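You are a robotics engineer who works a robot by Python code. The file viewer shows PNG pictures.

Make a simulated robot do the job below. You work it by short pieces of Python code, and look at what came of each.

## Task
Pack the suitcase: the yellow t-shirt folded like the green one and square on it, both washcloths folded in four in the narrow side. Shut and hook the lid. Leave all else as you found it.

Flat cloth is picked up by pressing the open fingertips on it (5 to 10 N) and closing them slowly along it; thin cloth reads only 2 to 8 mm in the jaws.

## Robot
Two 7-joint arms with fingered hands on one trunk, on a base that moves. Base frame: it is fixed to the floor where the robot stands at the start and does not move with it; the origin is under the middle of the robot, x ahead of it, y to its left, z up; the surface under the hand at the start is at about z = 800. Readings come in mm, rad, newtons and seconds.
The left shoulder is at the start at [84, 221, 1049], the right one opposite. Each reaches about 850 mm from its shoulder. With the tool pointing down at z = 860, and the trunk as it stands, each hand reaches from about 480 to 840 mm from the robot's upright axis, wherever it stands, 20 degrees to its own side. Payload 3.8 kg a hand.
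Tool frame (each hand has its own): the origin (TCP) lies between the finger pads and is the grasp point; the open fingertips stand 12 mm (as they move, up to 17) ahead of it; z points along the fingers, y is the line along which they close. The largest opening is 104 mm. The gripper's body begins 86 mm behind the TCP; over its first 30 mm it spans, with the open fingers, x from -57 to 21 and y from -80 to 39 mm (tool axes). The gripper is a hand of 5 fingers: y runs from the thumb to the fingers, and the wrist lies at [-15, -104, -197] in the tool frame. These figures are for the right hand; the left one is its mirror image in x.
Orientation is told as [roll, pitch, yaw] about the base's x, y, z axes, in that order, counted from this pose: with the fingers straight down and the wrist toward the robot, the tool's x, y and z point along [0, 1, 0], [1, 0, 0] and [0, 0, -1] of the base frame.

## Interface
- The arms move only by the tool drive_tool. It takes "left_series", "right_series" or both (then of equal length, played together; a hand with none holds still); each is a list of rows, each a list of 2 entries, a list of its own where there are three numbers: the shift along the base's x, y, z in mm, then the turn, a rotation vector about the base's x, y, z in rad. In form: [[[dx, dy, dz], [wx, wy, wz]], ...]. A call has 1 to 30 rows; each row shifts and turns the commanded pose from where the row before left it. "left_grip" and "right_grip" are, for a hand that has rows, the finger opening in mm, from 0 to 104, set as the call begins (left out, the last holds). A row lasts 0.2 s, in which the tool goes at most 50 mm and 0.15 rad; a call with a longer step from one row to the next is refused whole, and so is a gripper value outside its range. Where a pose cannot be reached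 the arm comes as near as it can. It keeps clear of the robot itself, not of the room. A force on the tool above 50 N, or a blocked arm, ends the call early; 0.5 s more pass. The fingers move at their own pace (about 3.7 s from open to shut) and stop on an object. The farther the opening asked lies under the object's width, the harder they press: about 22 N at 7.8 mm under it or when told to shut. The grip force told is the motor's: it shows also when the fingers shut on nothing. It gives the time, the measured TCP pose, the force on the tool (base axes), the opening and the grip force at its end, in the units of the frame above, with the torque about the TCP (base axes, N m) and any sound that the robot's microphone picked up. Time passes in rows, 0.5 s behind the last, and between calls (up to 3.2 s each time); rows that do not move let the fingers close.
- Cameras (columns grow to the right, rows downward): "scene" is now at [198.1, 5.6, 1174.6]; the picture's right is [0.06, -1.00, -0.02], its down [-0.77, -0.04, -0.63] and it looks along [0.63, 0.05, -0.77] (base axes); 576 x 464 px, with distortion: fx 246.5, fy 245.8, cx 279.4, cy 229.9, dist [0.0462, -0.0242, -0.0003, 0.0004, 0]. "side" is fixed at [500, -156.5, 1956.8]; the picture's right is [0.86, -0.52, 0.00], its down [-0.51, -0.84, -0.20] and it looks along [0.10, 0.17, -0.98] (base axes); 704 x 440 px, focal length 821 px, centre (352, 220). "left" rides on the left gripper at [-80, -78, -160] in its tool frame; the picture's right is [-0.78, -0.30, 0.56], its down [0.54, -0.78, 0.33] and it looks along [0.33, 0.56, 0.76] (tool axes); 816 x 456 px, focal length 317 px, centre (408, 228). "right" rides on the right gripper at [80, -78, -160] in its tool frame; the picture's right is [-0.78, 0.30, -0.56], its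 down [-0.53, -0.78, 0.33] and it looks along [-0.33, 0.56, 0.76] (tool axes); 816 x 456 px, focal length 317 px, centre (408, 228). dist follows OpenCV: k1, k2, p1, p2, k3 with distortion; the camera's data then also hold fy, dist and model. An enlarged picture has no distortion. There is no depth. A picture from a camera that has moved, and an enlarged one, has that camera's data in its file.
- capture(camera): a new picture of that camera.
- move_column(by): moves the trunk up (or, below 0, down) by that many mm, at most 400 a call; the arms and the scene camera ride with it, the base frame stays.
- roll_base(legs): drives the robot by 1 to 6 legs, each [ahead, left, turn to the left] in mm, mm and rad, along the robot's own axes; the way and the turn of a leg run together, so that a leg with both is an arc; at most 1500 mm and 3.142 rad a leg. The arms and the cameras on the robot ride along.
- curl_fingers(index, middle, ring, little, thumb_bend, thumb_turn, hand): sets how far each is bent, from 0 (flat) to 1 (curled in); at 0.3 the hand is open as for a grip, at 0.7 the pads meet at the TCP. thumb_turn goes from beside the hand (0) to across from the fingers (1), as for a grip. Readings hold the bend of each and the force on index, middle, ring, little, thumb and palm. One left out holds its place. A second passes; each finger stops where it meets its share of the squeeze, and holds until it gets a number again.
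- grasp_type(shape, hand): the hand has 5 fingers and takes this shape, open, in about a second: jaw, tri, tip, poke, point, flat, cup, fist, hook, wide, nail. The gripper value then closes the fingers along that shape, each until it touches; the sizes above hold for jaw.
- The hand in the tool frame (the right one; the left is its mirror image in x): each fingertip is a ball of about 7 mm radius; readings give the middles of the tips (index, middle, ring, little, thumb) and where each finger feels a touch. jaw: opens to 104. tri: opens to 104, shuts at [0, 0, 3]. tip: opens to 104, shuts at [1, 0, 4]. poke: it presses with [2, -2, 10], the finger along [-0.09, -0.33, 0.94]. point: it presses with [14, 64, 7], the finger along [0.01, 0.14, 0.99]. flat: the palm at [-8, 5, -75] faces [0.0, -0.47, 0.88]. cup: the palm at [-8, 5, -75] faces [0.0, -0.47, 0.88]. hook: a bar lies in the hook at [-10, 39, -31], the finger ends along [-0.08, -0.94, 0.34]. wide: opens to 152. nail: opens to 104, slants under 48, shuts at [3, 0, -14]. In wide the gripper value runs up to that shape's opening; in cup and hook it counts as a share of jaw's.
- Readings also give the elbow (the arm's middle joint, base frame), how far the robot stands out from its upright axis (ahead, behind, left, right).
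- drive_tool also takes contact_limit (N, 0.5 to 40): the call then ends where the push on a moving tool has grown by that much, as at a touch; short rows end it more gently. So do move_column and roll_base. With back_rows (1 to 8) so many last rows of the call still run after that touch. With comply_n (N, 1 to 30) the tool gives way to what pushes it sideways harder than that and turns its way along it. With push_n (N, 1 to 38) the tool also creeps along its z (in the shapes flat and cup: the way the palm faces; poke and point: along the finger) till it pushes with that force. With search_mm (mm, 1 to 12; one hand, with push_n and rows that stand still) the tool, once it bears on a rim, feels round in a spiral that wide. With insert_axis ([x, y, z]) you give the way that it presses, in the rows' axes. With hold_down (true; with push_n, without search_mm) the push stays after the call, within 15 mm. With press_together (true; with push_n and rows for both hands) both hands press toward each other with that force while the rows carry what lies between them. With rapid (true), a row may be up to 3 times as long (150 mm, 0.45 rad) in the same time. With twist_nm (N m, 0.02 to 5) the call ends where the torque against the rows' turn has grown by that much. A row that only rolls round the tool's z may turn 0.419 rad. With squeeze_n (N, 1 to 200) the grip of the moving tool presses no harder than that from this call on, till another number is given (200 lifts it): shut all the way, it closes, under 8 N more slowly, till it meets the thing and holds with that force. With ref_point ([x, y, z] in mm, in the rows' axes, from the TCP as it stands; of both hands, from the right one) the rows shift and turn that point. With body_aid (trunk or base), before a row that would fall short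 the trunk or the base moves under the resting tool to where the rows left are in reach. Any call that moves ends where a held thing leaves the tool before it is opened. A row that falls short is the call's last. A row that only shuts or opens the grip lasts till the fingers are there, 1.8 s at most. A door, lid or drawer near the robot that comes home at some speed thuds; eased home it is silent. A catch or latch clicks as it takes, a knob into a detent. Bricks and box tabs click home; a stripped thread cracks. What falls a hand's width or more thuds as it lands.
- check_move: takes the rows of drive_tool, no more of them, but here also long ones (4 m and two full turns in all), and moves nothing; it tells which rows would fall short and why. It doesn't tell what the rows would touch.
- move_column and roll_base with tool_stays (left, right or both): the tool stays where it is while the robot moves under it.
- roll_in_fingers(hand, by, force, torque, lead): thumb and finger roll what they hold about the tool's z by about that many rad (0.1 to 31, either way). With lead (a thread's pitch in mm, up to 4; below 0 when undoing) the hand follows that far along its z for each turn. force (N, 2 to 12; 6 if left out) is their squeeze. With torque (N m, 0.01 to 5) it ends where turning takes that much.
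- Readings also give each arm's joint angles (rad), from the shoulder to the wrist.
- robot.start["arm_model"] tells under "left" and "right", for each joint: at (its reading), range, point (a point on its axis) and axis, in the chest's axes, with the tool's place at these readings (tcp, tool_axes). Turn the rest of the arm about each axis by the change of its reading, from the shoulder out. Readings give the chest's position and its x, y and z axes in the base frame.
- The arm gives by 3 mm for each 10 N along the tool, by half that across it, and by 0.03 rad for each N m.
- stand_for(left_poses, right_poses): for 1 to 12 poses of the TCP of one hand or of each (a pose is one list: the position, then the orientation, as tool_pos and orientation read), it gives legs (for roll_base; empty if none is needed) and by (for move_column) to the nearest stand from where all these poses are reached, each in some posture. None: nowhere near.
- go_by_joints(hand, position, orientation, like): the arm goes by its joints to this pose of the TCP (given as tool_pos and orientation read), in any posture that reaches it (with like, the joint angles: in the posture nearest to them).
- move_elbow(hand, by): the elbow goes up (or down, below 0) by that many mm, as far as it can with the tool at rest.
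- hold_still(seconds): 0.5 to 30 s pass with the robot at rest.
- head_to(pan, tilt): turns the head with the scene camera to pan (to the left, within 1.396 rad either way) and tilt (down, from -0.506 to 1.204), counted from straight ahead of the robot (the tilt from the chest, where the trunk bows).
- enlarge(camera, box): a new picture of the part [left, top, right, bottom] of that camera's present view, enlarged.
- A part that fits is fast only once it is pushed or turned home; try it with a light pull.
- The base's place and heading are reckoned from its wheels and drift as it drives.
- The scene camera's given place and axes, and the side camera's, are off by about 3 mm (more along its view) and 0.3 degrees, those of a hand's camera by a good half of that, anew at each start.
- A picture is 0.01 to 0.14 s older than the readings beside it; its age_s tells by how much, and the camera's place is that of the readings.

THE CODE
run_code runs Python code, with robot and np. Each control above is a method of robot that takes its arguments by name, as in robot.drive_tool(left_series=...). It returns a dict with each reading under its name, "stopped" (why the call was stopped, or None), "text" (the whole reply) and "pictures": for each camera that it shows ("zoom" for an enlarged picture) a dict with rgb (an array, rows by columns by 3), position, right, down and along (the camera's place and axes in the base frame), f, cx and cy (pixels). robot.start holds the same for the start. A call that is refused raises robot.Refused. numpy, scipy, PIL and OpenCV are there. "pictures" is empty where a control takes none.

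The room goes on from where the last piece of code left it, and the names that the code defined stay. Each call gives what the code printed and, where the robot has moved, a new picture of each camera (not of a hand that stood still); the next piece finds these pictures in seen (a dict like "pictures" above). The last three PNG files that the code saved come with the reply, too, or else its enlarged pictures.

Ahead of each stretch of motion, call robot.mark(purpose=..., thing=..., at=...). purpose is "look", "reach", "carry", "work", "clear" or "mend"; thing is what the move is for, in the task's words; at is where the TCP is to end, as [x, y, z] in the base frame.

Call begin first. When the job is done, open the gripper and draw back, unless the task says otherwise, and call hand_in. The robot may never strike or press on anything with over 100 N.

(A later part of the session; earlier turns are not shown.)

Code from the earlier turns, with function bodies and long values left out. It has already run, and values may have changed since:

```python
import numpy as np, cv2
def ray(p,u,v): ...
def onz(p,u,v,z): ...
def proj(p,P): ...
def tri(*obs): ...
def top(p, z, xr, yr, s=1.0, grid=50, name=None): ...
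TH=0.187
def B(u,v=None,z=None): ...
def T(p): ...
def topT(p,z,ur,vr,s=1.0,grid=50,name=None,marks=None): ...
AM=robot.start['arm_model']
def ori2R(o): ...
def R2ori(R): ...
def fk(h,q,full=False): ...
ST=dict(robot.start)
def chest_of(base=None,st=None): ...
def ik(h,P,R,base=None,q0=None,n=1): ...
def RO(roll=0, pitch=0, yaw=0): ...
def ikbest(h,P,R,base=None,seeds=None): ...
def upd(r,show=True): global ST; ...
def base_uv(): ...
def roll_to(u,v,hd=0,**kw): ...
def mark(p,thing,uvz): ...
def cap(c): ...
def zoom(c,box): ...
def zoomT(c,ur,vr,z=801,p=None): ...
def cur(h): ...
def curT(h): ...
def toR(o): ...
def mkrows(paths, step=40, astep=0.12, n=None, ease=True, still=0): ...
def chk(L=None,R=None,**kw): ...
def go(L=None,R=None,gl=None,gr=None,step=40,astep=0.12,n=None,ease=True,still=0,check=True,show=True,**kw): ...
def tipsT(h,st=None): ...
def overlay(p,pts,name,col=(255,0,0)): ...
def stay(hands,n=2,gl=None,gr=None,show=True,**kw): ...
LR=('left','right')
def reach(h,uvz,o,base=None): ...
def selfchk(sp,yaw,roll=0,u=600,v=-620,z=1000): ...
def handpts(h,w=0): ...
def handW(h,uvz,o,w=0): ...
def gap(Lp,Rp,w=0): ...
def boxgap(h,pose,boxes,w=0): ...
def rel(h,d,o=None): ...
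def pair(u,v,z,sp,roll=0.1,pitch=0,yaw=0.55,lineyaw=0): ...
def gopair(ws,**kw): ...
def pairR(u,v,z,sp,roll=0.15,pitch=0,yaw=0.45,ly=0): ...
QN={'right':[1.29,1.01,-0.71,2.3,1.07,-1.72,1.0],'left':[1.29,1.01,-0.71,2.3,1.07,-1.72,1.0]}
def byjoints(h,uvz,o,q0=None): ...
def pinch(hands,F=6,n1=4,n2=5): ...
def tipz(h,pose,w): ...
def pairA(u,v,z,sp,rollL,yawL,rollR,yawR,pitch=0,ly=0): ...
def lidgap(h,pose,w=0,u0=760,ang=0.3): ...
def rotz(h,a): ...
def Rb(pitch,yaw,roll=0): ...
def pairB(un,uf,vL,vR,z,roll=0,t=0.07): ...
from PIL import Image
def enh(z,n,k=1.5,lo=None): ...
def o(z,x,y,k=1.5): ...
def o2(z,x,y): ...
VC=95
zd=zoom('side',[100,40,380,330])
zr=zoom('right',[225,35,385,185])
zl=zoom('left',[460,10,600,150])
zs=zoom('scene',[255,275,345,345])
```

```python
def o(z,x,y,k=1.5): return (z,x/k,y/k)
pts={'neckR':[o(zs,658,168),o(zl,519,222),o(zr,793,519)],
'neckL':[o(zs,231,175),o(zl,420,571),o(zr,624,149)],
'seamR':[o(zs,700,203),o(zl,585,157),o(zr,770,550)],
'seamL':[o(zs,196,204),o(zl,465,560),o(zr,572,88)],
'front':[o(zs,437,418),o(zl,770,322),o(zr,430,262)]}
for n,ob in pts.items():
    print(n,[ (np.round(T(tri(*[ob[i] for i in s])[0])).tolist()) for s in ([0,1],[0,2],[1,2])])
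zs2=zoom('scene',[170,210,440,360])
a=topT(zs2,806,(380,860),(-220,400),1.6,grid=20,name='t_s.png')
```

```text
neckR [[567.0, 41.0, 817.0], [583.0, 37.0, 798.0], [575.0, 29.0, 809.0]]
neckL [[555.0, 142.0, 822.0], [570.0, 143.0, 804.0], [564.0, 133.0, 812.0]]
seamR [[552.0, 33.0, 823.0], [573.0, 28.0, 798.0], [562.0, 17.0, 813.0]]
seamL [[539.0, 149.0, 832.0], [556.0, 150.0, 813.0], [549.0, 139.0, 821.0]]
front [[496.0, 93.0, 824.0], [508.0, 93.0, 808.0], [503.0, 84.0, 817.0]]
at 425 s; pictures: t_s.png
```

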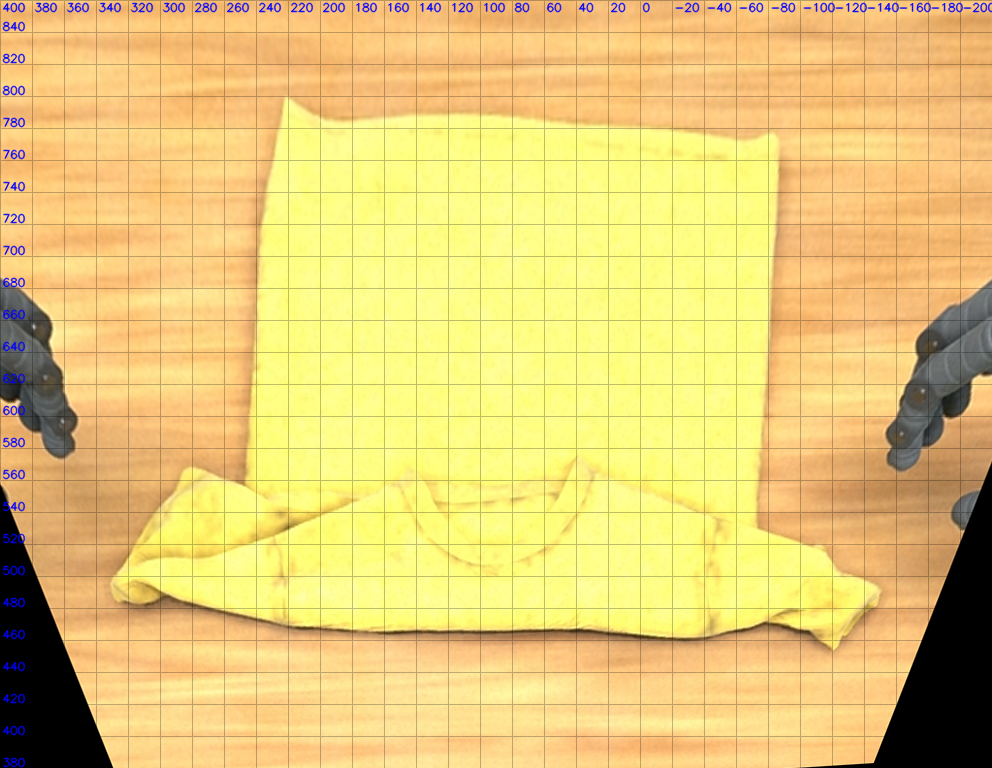

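```python
for bu in (10,25,40):
    print(bu,[reach('right',p,o_,base=(bu,90)) for p,o_ in (((553,25,816),RO(0,0,0)),((380,25,835),RO(0,0.25,0)),((445,-130,816),RO(0,0,1.4)),((445,130,822),RO(0,0,1.4)),((760,205,816),RO(0,0,0.8)),((760,150,822),RO(0,0,0.8)))],
    [reach('left',p,o_,base=(bu,90)) for p,o_ in (((755,-65,816),RO(0,0,-0.8)),((755,50,822),RO(0,0,-0.8)),((455,310,816),RO(0,0,-1.4)),((455,40,822),RO(0,0,-1.4)))])
```

```text
10 [np.float64(0.0), np.float64(0.0), np.float64(0.0), np.float64(0.0), np.float64(92.0), np.float64(66.2)] [np.float64(117.4), np.float64(62.2), np.float64(0.0), np.float64(0.1)]
25 [np.float64(0.0), np.float64(0.0), np.float64(0.3), np.float64(0.0), np.float64(76.6), np.float64(50.4)] [np.float64(106.2), np.float64(46.6), np.float64(0.0), np.float64(0.1)]
40 [np.float64(0.0), np.float64(0.0), np.float64(0.2), np.float64(0.0), np.float64(61.3), np.float64(36.8)] [np.float64(96.1), np.float64(30.9), np.float64(0.0), np.float64(0.1)]
at 425 s; pictures: none, as the robot has not moved
```

```python
print(QN if 'QN' in globals() else None)
def rch(h,p,o_,base):
    b=(*B(base[0],base[1],0)[:2],TH+(base[3] if len(base)>3 else 0),base[2])
    q,ep,er=ik(h,B(p),toR(o_),b,q0=QN[h] if isinstance(QN,dict) else QN); return round(float(ep+er*200)),q
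for dz in (0,-70,-130):
  for bu,bv in ((25,-40),(50,-40),(70,-40),(50,10),(70,10)):
    print(dz,bu,bv,[rch('right',p,o_,(bu,bv,dz))[0] for p,o_ in (((553,25,816),RO(0,0,0)),((380,25,835),RO(0,0.25,0)),((445,-130,816),RO(0,0,1.4)),((445,0,930),RO(0,0,1.4)),((445,130,822),RO(0,0,1.4)))],
    [rch('left',p,o_,(bu,bv,dz))[0] for p,o_ in (((755,-65,816),RO(0,0,-0.8)),((755,-65,816),RO(0,0,-1.2)),((755,-65,816),RO(0.15,-0.1,-0.8)),((755,0,880),RO(0,0,-0.8)),((755,50,822),RO(0,0,-0.8)))])
```

```text
{'right': [1.29, 1.01, -0.71, 2.3, 1.07, -1.72, 1.0], 'left': [1.29, 1.01, -0.71, 2.3, 1.07, -1.72, 1.0]}
0 25 -40 [0, 0, 0, 0, 0] [42, 75, 11, 15, 20]
0 50 -40 [0, 0, 0, 0, 0] [17, 50, 0, 0, 0]
0 70 -40 [0, 0, 0, 0, 0] [0, 30, 0, 0, 0]
0 50 10 [0, 0, 0, 0, 0] [32, 60, 3, 0, 0]
0 70 10 [0, 0, 0, 0, 0] [12, 45, 0, 0, 0]
-70 25 -40 [0, 0, 0, 0, 0] [29, 61, 0, 7, 5]
-70 50 -40 [0, 0, 0, 0, 0] [1, 37, 0, 0, 0]
-70 70 -40 [0, 0, 0, 0, 0] [0, 16, 0, 0, 0]
-70 50 10 [0, 0, 0, 0, 0] [19, 48, 0, 0, 0]
-70 70 10 [0, 0, 0, 0, 0] [0, 30, 0, 0, 0]
-130 25 -40 [0, 0, 0, 0, 0] [23, 53, 0, 8, 1]
-130 50 -40 [0, 0, 0, 0, 0] [0, 31, 0, 0, 0]
-130 70 -40 [0, 0, 0, 0, 0] [0, 10, 0, 0, 0]
-130 50 10 [0, 0, 0, 0, 0] [13, 43, 0, 0, 0]
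-130 70 10 [0, 0, 0, 0, 0] [0, 25, 0, 0, 0]
at 425 s; pictures: none, as the robot has not moved
```

```python
mark('reach','yellow t-shirt',(553,25,816))
roll_to(68,-25,tool_stays='both')
upd(robot.move_column(by=-70,tool_stays='both'))
print(ST['right_joint angles'],ST['left_joint angles'])
zs2=zoom('scene',[60,180,400,380])
a=topT(zs2,806,(330,860),(-220,400),1.6,grid=20,name='t_s.png')
```

```text
t=428.9 stop=None
  l uvz=[504.4 327.6 904.4] ori=[ 0.  -0.1 -0.8] F=[ 0.4 -0.1 -0.2] w=25.3 ff=0.0
  r uvz=[ 504.9 -136.   904.6] ori=[ 0.  -0.1  0.8] F=[-0.   0.4  0.3] w=29.7 ff=0.1
base (array([ 72.2, -19.3]), -0.002)
t=430.7 stop=None
  l uvz=[504.2 328.5 905.3] ori=[ 0.  -0.1 -0.8] F=[ 0.2 -0.5 -0.4] w=25.3 ff=0.0
  r uvz=[ 504.6 -135.8  905.7] ori=[ 0.  -0.1  0.8] F=[-0.5  0.5  0.2] w=29.7 ff=0.0
[0.768, 1.002, -0.482, 2.37, 1.162, -1.283, 0.225] [0.684, 1.955, -0.667, 2.073, 2.386, -0.693, -0.892]
at 431 s; pictures: scene, side, t_s.png
```

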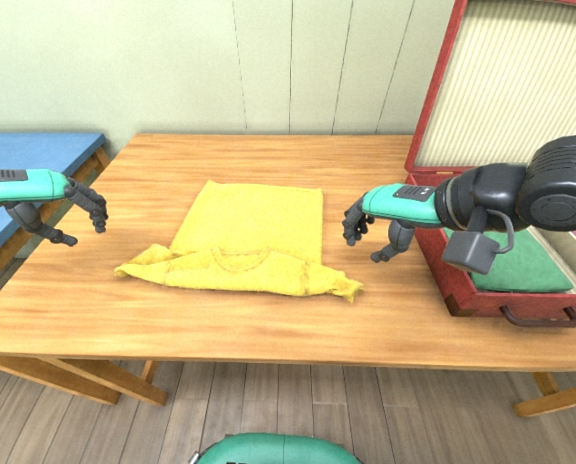

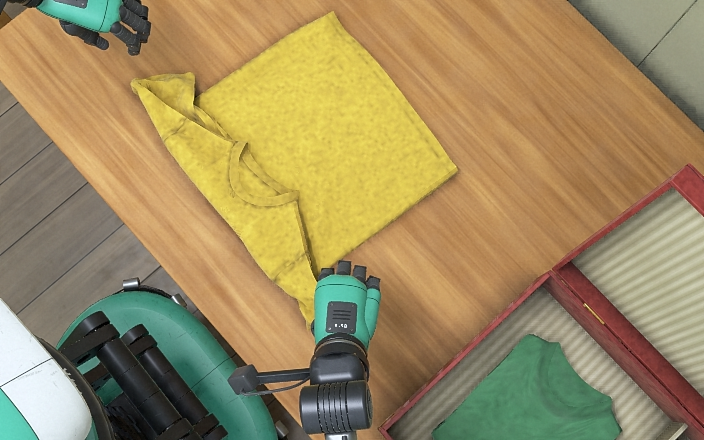

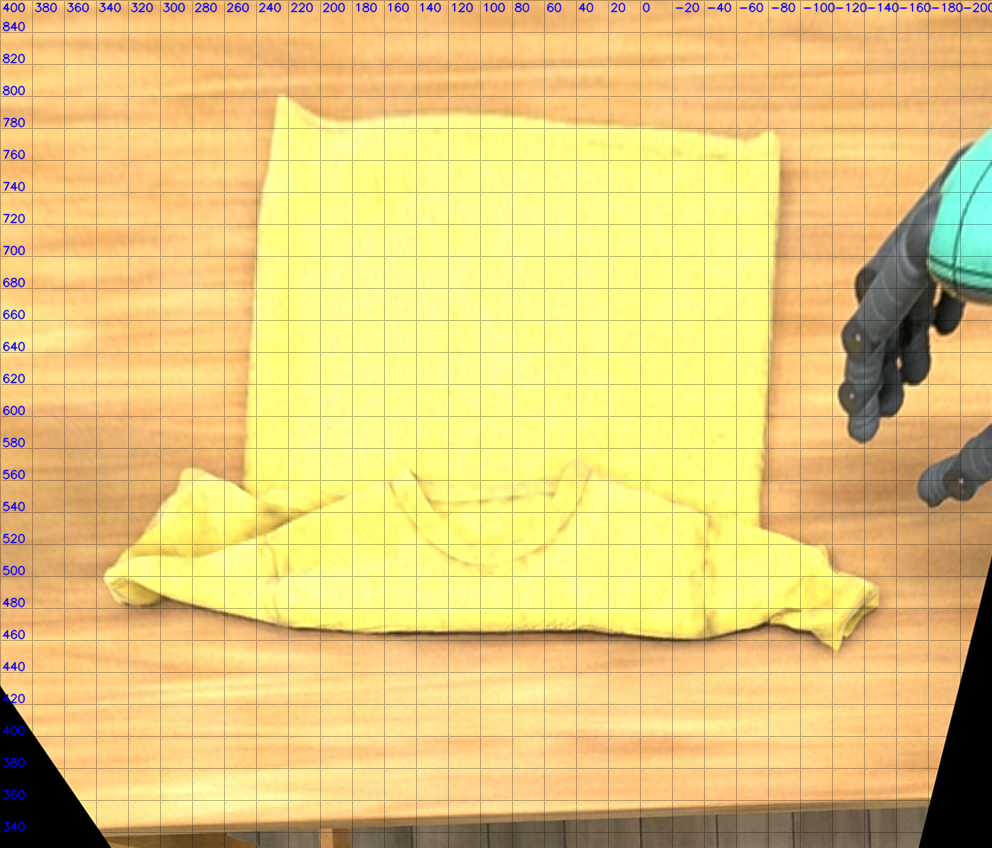

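```python
oR=RO(0,0.05,-0.15)
r=go(R=[((540,-30,890),RO(0,0,0.2)),((553,26,842),oR)],L=[((590,300,920),RO(0,-0.05,-0.7)),((670,250,930),RO(0,0,-0.7))],gr=36,gl=32)
print(ST['right_joint angles'],ST['left_joint angles'])
zr=zoom('right',[270,200,450,380])
a=topT(zr,811,(480,620),(-40,100),5,grid=10,name='t_r.png')
print(tipsT('right'))
```

```text
t=433.0 stop=None
  l uvz=[670.6 248.4 928.9] ori=[-0.   0.  -0.7] F=[ 0.5  0.  -0.4] w=29.3 ff=0.0
  r uvz=[553.4  26.1 840.8] ori=[-0.    0.05 -0.15] F=[-0.2  0.6  0.4] w=37.1 ff=0.1
  | left joints allow a turn about the tool's z of: [1.222, -0.524]
  | right joints allow a turn about the tool's z of: [1.745, -4.014]
[1.159, 0.206, -1.131, 1.869, 0.393, -1.902, 1.325] [-0.564, 2.267, 0.559, 1.576, 2.398, -0.672, -0.532]
[[578.5  28.5 836.3]
 [575.7  12.4 835.2]
 [574.   -5.5 839.6]
 [574.4 -19.5 851.6]
 [528.   29.6 838. ]]
at 433 s; pictures: scene, right, left, side, t_r.png
```

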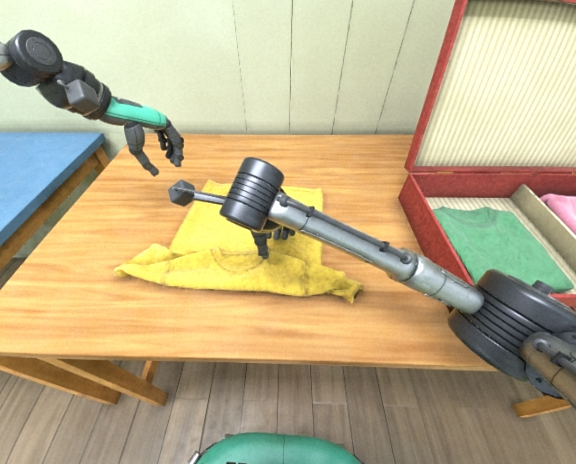

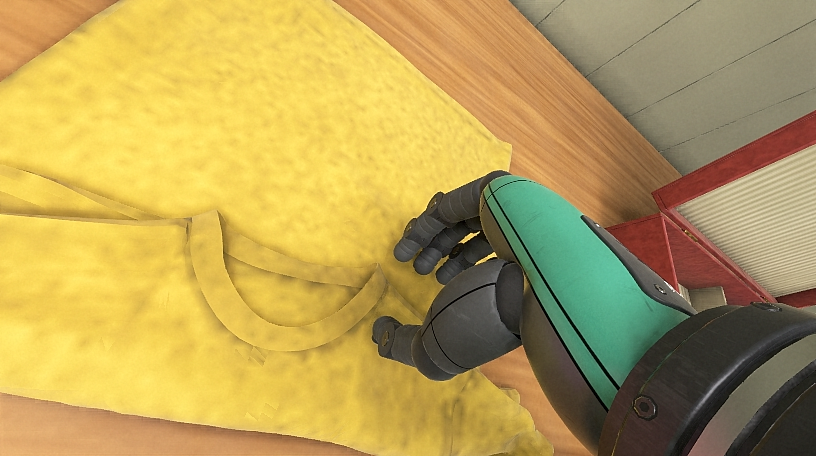

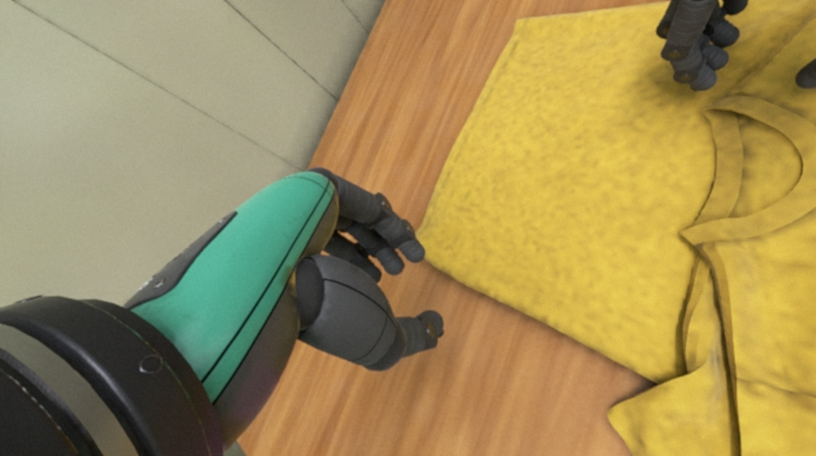

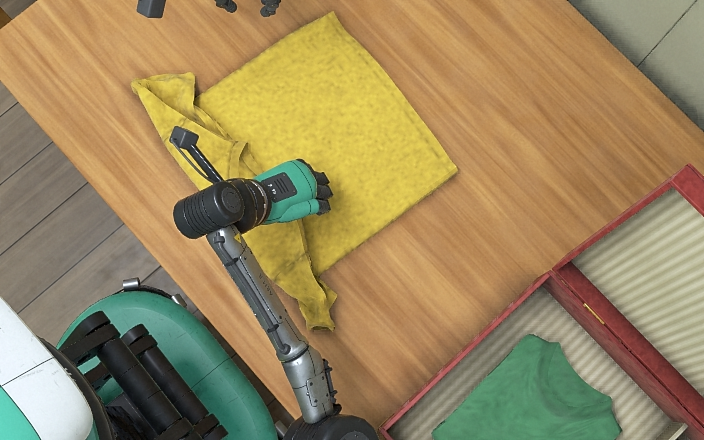

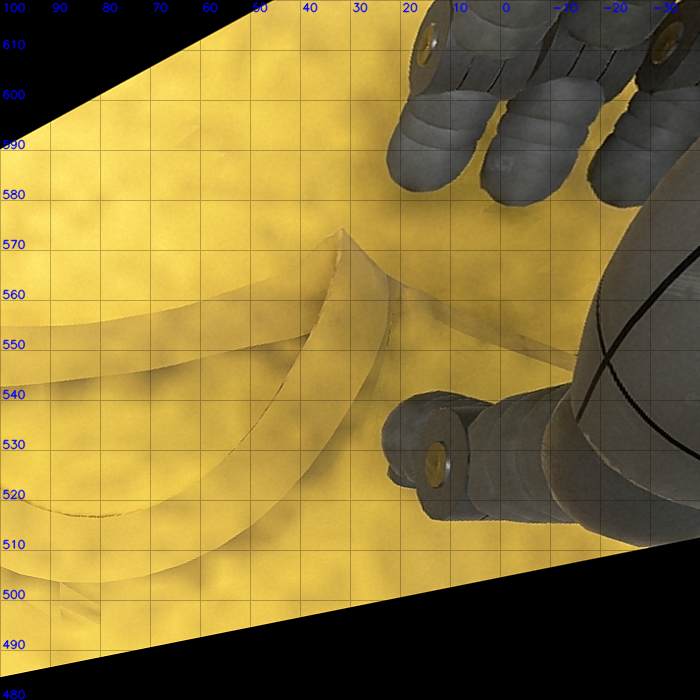

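```python
print(T(ST['right_elbow']),T(ST['left_elbow']))
oR=RO(0,-0.04,-0.2)
r=go(R=[((551,14,824),oR)],step=15)
r=go(R=[((551,14,812),oR)],step=2,ease=False,contact_limit=2.0)
print(tipsT('right')); print(ST['right_finger forces'])
```

```text
[ 384.83523665 -273.10673853  928.9       ] [ 295.43297873  416.23187658 1213.1       ]
t=434.0 stop=None
  l uvz=[670.  249.3 928.7] ori=[ 0.   0.  -0.7] F=[ 0.3 -0.2 -0.6] w=29.3 ff=0.0
  r uvz=[550.6  13.7 824.3] ori=[ 0.01 -0.04 -0.2 ] F=[-0.4  0.4  0.3] w=37.1 ff=0.0
  | right joints allow a turn about the tool's z of: [0.175, -4.363]
t=436.0 stop=stopped in row 7 (right hand): the force on the tool changed by as much as was asked; the commanded pose now lies on the row's line, as far along as the tool got
  l uvz=[669.7 249.1 928.7] ori=[ 0.   0.  -0.7] F=[ 0.2 -0.2 -0.4] w=29.3 ff=0.1
  r uvz=[551.2  14.9 816. ] ori=[-0.   -0.04 -0.2 ] F=[0.2 0.4 3. ] w=35.8 ff=0.1
  | right joints allow a turn about the tool's z of: [0.175, -4.363]
  | stopped in row 7 (right hand): the force on the tool changed by as much as was asked; the commanded pose now lies on the row's line, as far along as the tool got
[[576.7  15.9 813.9]
 [573.2  -0.  812.7]
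 [570.1 -17.8 817.1]
 [568.6 -31.5 829.3]
 [526.4  19.6 810.7]]
[0.1, 0.1, 0.0, 0.0, 0.1, 0.0]
at 436 s; pictures: scene, right, side
```

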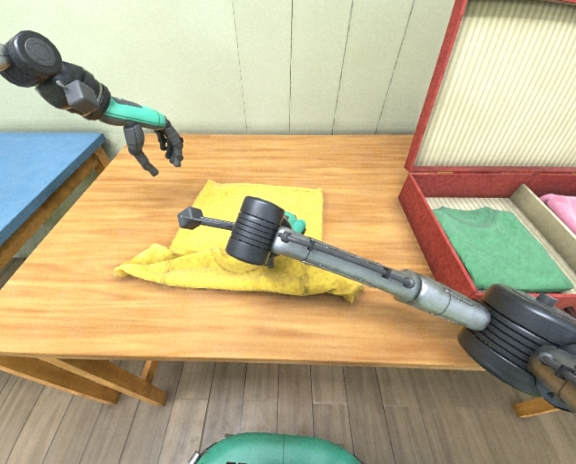

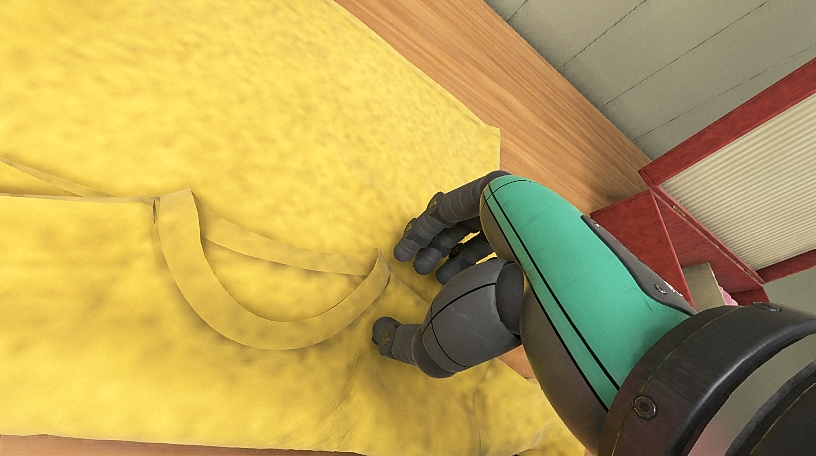

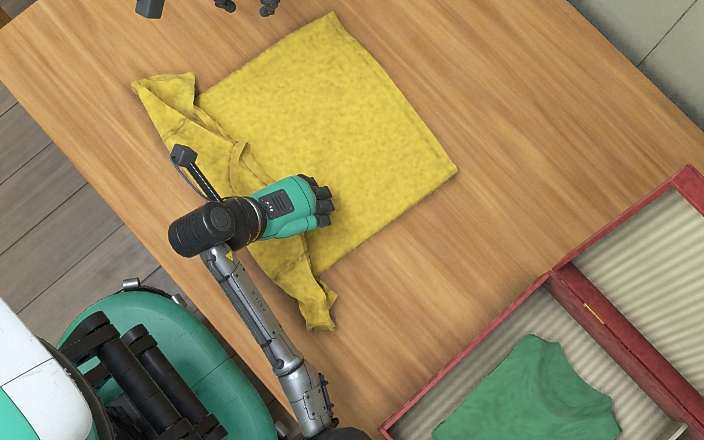

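```python
mark('work','yellow t-shirt',(400,22,835))
d=np.array([-np.cos(-0.2),-np.sin(-0.2),0])*17
r=go(R=[rel('right',d)],n=6,ease=False,still=3,gr=0)
print(T(ST['right_elbow']))
zr=zoom('right',[300,220,460,370]); Image.fromarray(zr['rgb']).save('z_r.png')
zl=zoom('left',[660,20,816,170]); Image.fromarray(zl['rgb']).save('z_l.png')
```

```text
t=438.2 stop=None
  l uvz=[669.8 249.3 928.6] ori=[ 0.   0.  -0.7] F=[ 0.2 -0.4 -0.5] w=29.3 ff=0.1
  r uvz=[534.   18.  815.7] ori=[-0.   -0.04 -0.2 ] F=[-0.   0.4  1.3] w=0.0 ff=22.6
  | right joints allow a turn about the tool's z of: [0.175, -4.363]
[ 370.38589782 -284.92649349  911.1       ]
at 438 s; pictures: scene, right, side, z_r.png, z_l.png
```

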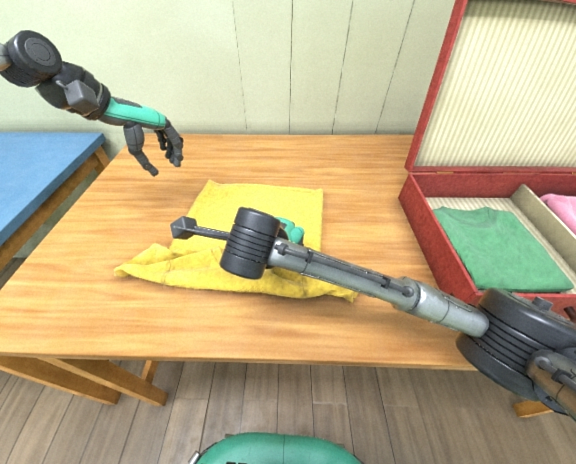

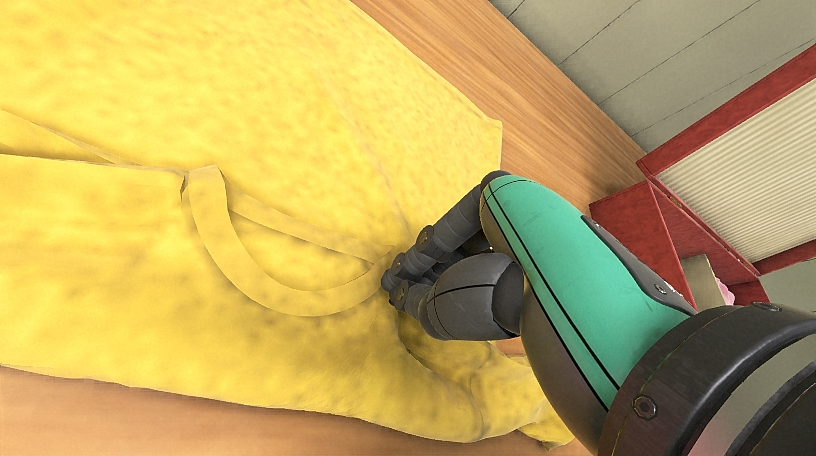

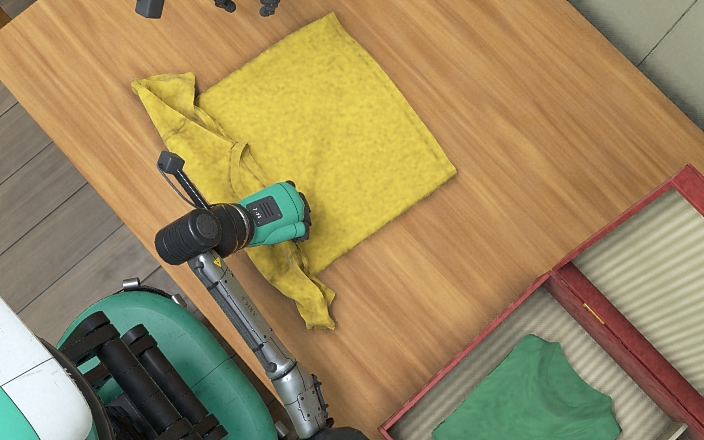

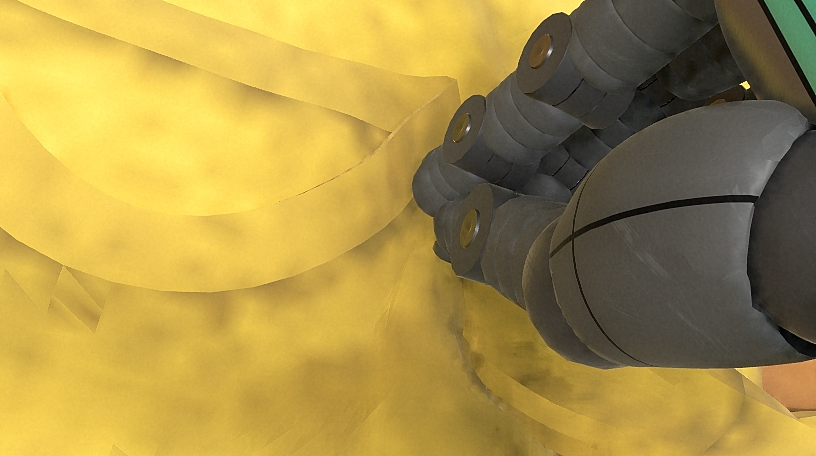

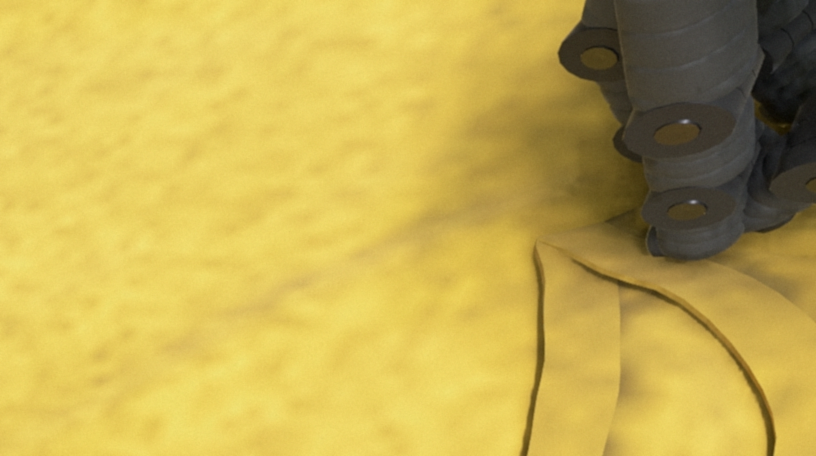

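```python
r=go(R=[((527,19,845),RO(0,0,-0.2))],step=10,still=1)
zl=zoom('left',[620,0,816,190]); Image.fromarray(zl['rgb']).save('z_l.png')
```

```text
t=439.6 stop=None
  l uvz=[670.  249.3 928.6] ori=[ 0.   0.  -0.7] F=[ 0.3 -0.3 -0.5] w=29.3 ff=0.0
  r uvz=[526.7  18.8 844.5] ori=[ 0.   0.  -0.2] F=[-0.5  0.7 -0.1] w=0.0 ff=22.0
  | right joints allow a turn about the tool's z of: [1.396, -4.363]
at 440 s; pictures: scene, right, side, z_l.png
```

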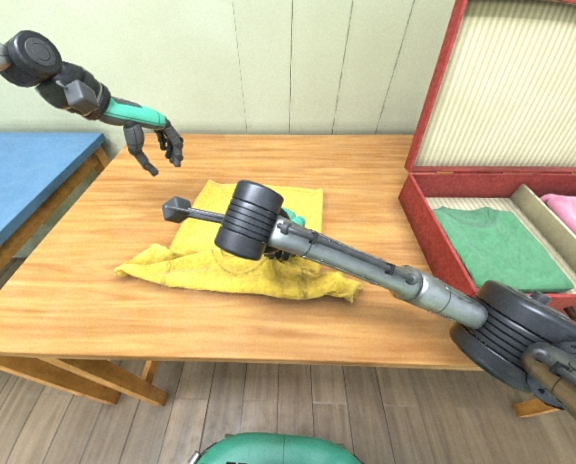

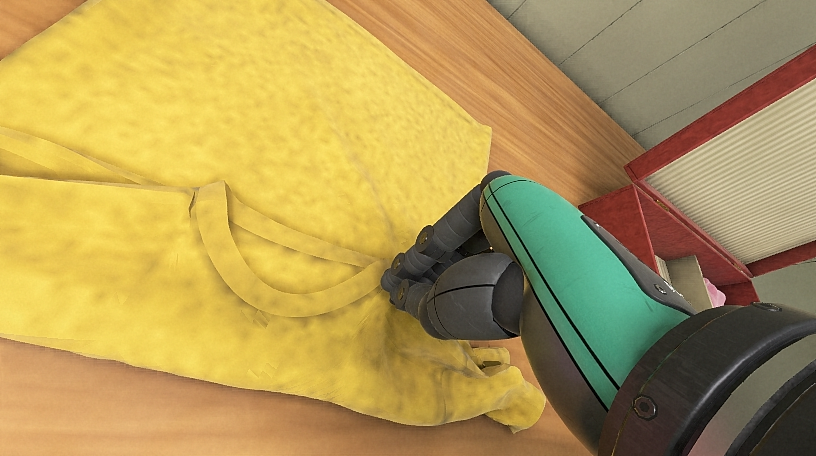

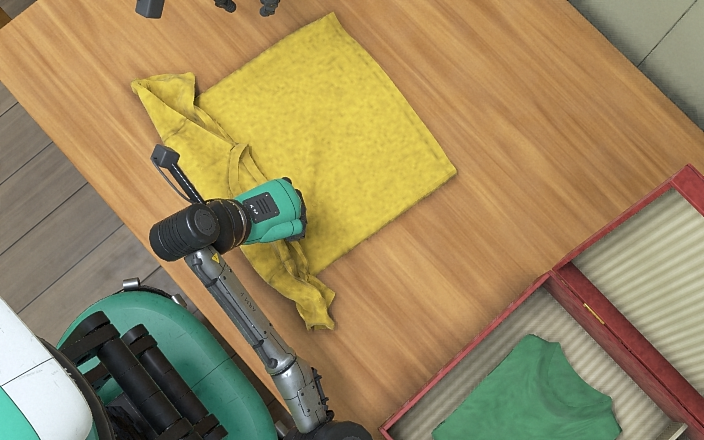

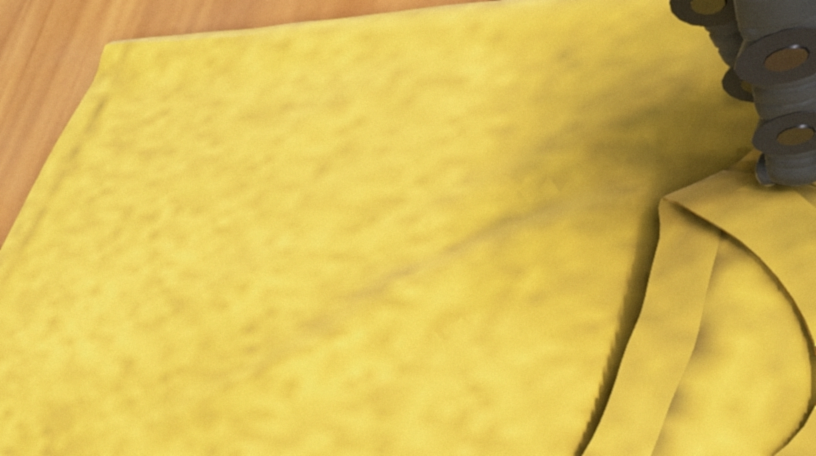

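```python
for pe,ye in ((0,-0.2),(0.15,0),(0.25,0.1),(0.1,0.3)):
    W=[((490,21,874),RO(0,pe*0.2,-0.2+(ye+0.2)*0.3)),((440,24,876),RO(0,pe*0.6,-0.2+(ye+0.2)*0.6)),((402,26,850),RO(0,pe*0.9,ye)),((385,27,828),RO(0,pe,ye))]
    print(pe,ye); chk(R=W)
```

```text
0 -0.2
rows 6 every row is in reach
0.15 0
rows 6 every row is in reach
0.25 0.1
rows 6 every row is in reach
0.1 0.3
rows 6 every row is in reach
at 440 s; pictures: scene, side
```

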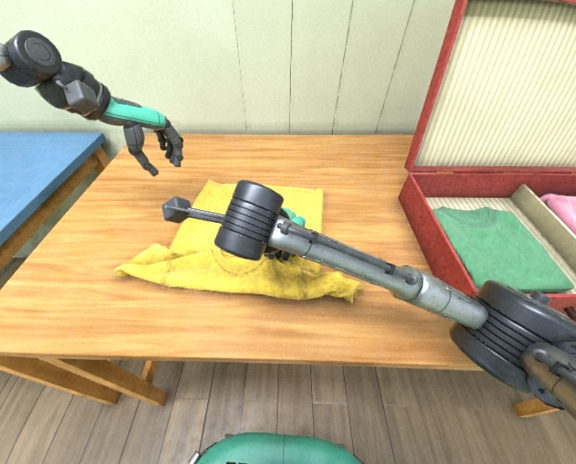

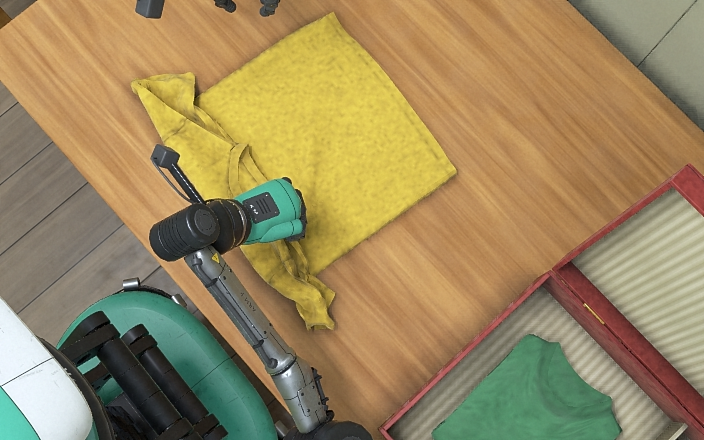

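```python
W=[((490,21,874),RO(0,0,-0.15)),((440,23,876),RO(0,-0.03,-0.1)),((405,24,852),RO(0,-0.05,-0.05)),((388,24,832),RO(0,-0.05,0))]
r=go(R=W,step=20,still=1)
print(T(ST['right_elbow']),ST['right_joint angles'])
zd=zoom('side',[100,40,380,350]); Image.fromarray(zd['rgb']).resize((1267,792),Image.LANCZOS).save('z_d.png')
```

```text
t=442.0 stop=None
  l uvz=[670.  249.3 928.7] ori=[ 0.   0.  -0.7] F=[ 0.2 -0.2 -0.5] w=29.3 ff=0.1
  r uvz=[388.5  23.9 832. ] ori=[ 0.   -0.05  0.  ] F=[-0.1  0.3  0.3] w=0.0 ff=22.1
  | right joints allow a turn about the tool's z of: [0.873, -4.887]
[ 429.21804512 -280.58847043 1052.8       ] [1.676, 0.241, -1.749, 2.37, 0.757, -1.869, 2.079]
at 442 s; pictures: scene, right, side, z_d.png
```

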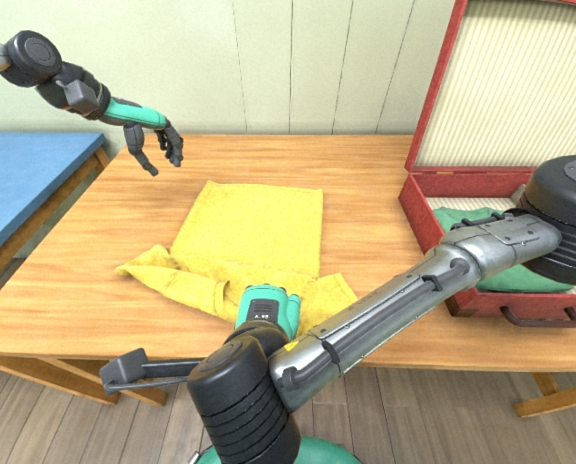

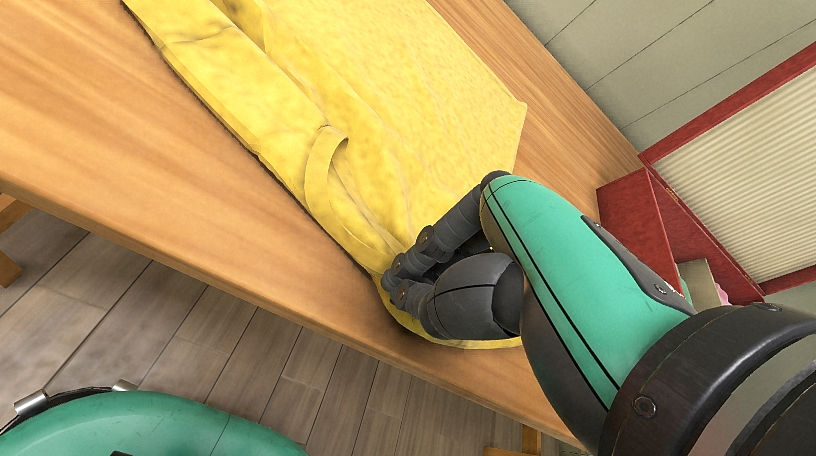

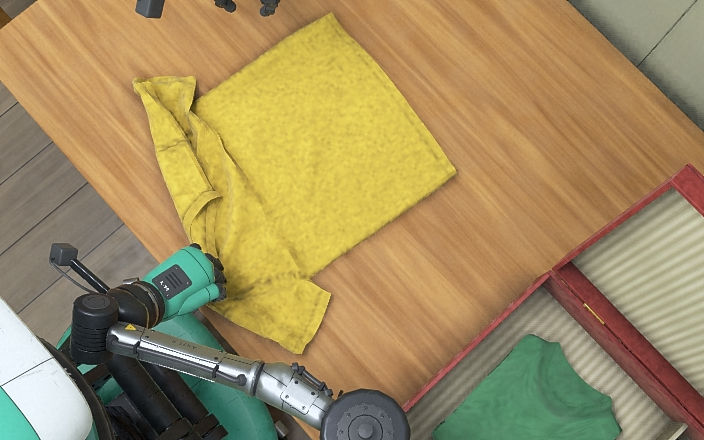

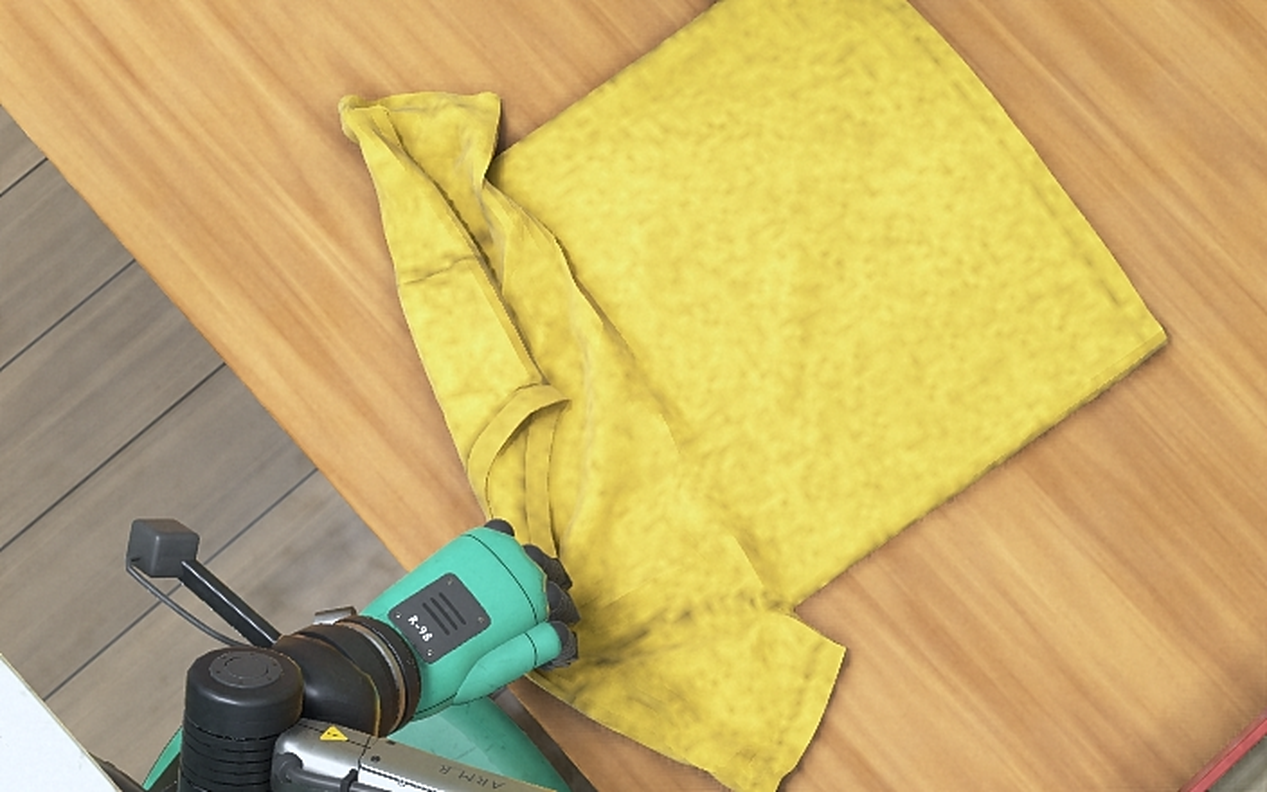

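```python
W=[((380,24,828),RO(0,-0.02,0)),((366,24,835),RO(0,0.05,0)),((375,35,885),RO(0,0.1,0.05))]
chk(R=W)
mark('clear','yellow t-shirt',(375,35,885))
r=go(R=W[:1],step=10,gr=24,still=2)
r=go(R=W[1:],step=15,still=1)
zd=zoom('side',[100,40,380,370]); Image.fromarray(zd['rgb']).resize((1267,792),Image.LANCZOS).save('z_d.png')
```

```text
rows 4 every row is in reach
t=443.1 stop=None
  l uvz=[669.9 249.3 928.6] ori=[ 0.   0.  -0.7] F=[ 0.1 -0.2 -0.3] w=29.3 ff=0.0
  r uvz=[379.6  24.7 828.9] ori=[ 0.   -0.02  0.  ] F=[-0.1  0.3 -0.2] w=25.2 ff=0.0
  | right joints allow a turn about the tool's z of: [0.873, -4.887]
t=444.6 stop=None
  l uvz=[670.  249.3 928.5] ori=[ 0.   0.  -0.7] F=[ 0.1 -0.3 -0.4] w=29.3 ff=0.0
  r uvz=[375.1  34.5 884.7] ori=[-0.    0.1   0.05] F=[-0.4  0.6  0.2] w=25.8 ff=0.0
  | right joints allow a turn about the tool's z of: [1.571, -4.712]
at 445 s; pictures: scene, right, side, z_d.png
```

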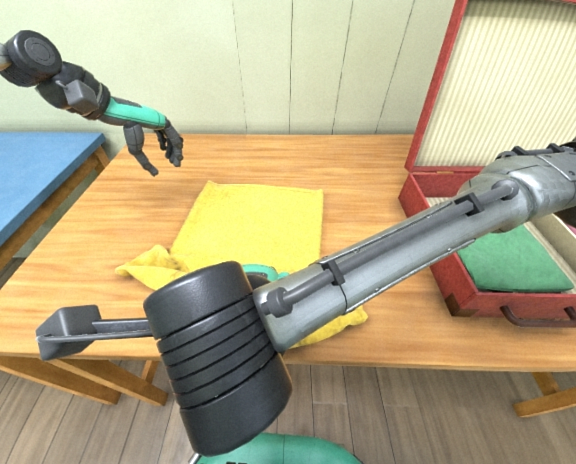

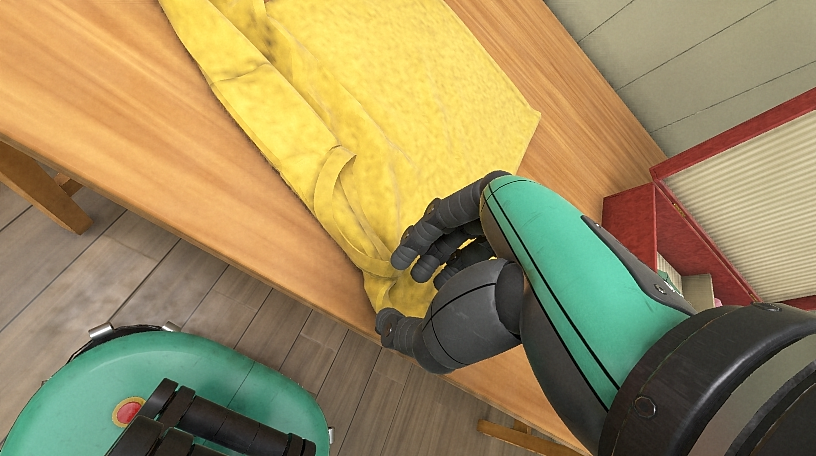

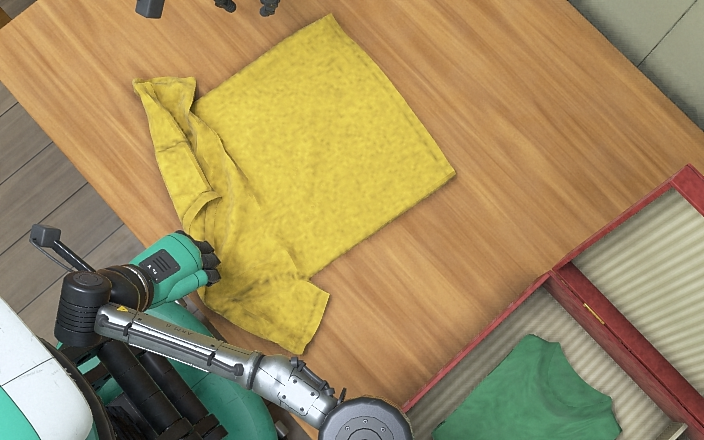

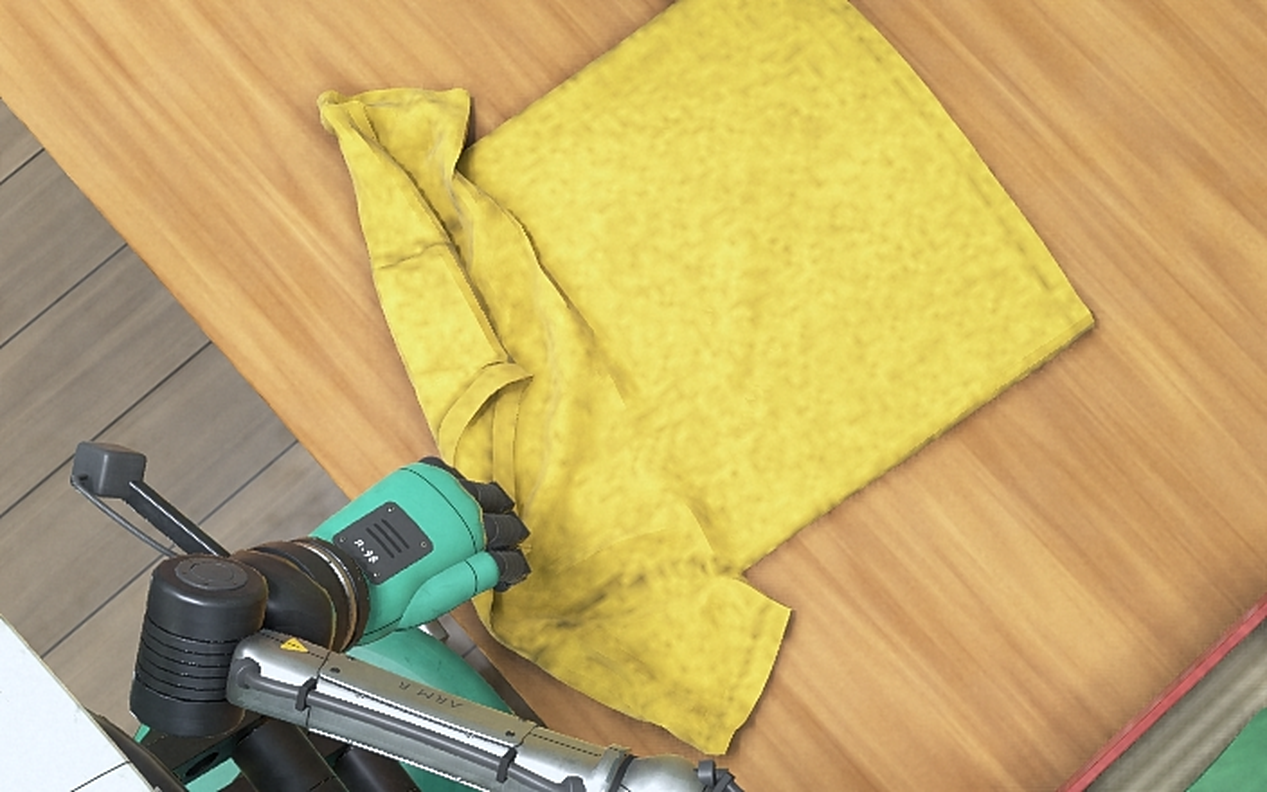

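```python
# register the side camera to the present table frame with the hem corners, armpit, sleeve corner
pd=cap('side'); ps=cap('scene')
def feat_side(px,py,z=803): return T(onz(pd,px,py,z))[:2]
def feat_scene(px,py,z=803): return T(onz(ps,px,py,z))[:2]
A=np.array([feat_side(332,13),feat_side(456,173),feat_side(195,77),feat_side(133,81)])
Bq=np.array([feat_scene(208.5,181),feat_scene(323,189.5),feat_scene(159,244.5),feat_scene(115,270)])
print(A,Bq,Bq-A)
def fit2(A,Bq):
    ca,cb=A.mean(0),Bq.mean(0); H=(A-ca).T@(Bq-cb); a=np.arctan2(H[0,1]-H[1,0],H[0,0]+H[1,1]); Rm=np.array([[np.cos(a),-np.sin(a)],[np.sin(a),np.cos(a)]]); return Rm,cb-Rm@ca,a
Rm,tt,a=fit2(A,Bq); print(a,tt,(A@Rm.T+tt-Bq))
REG=[Rm,tt]
def regside(p):
    q=dict(p); Rm,tt=REG; Rz=np.eye(3); Rz[:2,:2]=Rm
    c=T(np.array(p['position'])); c=np.r_[Rm@c[:2]+tt,c[2]]; q['position']=B(*c)
    for k in ('right','down','along'): q[k]=Rz@np.array(p[k])
    return q
zd=zoom('side',[90,0,480,390])
a=topT(regside(zd),806,(320,830),(-220,380),1.8,grid=20,name='t_d.png')
print(AM['left']['range'])
chk(L=[((650,140,860),RO(0,0,-1.0)),((650,135,816),RO(0,0,-1.0))])
chk(L=[((700,100,880),RO(0,0,-0.9)),((755,-65,816),RO(0,0,-0.8))])
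```

```text
[[ 811.86878486  189.37973023]
 [ 780.08474612 -118.0047712 ]
 [ 591.86320648  248.56199103]
 [ 519.1462892   305.18090272]] [[795.92177351 225.32388907]
 [774.31823894 -89.51011784]
 [566.60633234 273.45390471]
 [498.58114035 334.22498241]] [[-15.94701134  35.94415884]
 [ -5.76650718  28.49465336]
 [-25.25687414  24.89191368]
 [-20.56514886  29.04407969]]
0.03264316626396013 [-11.42334013   7.62255723] [[-2.08970064 -1.92523059]
 [-2.22105066  4.65068376]
 [ 5.40581482  1.91508246]
 [-1.09506352 -4.64053563]]
[[-1.15192, 2.96706], [-0.40143, 2.56563], [-2.56563, 2.56563], [0.03491, 2.51327], [-2.86234, 2.86234], [-2.00713, 2.00713], [-3.00197, 3.00197]]
rows 6 every row is in reach
rows 10 left hand would fall short: row 6, 7, 8, 9, 10 (row 6: joint 1, 2 at its end (1 is at the shoulder); short by 6.0 mm and 0.0 rad; another posture of the arm reaches the last pose; with body_aid the robot looks for a place from which the rows are in reach)
at 445 s; pictures: scene, side, t_d.png
```

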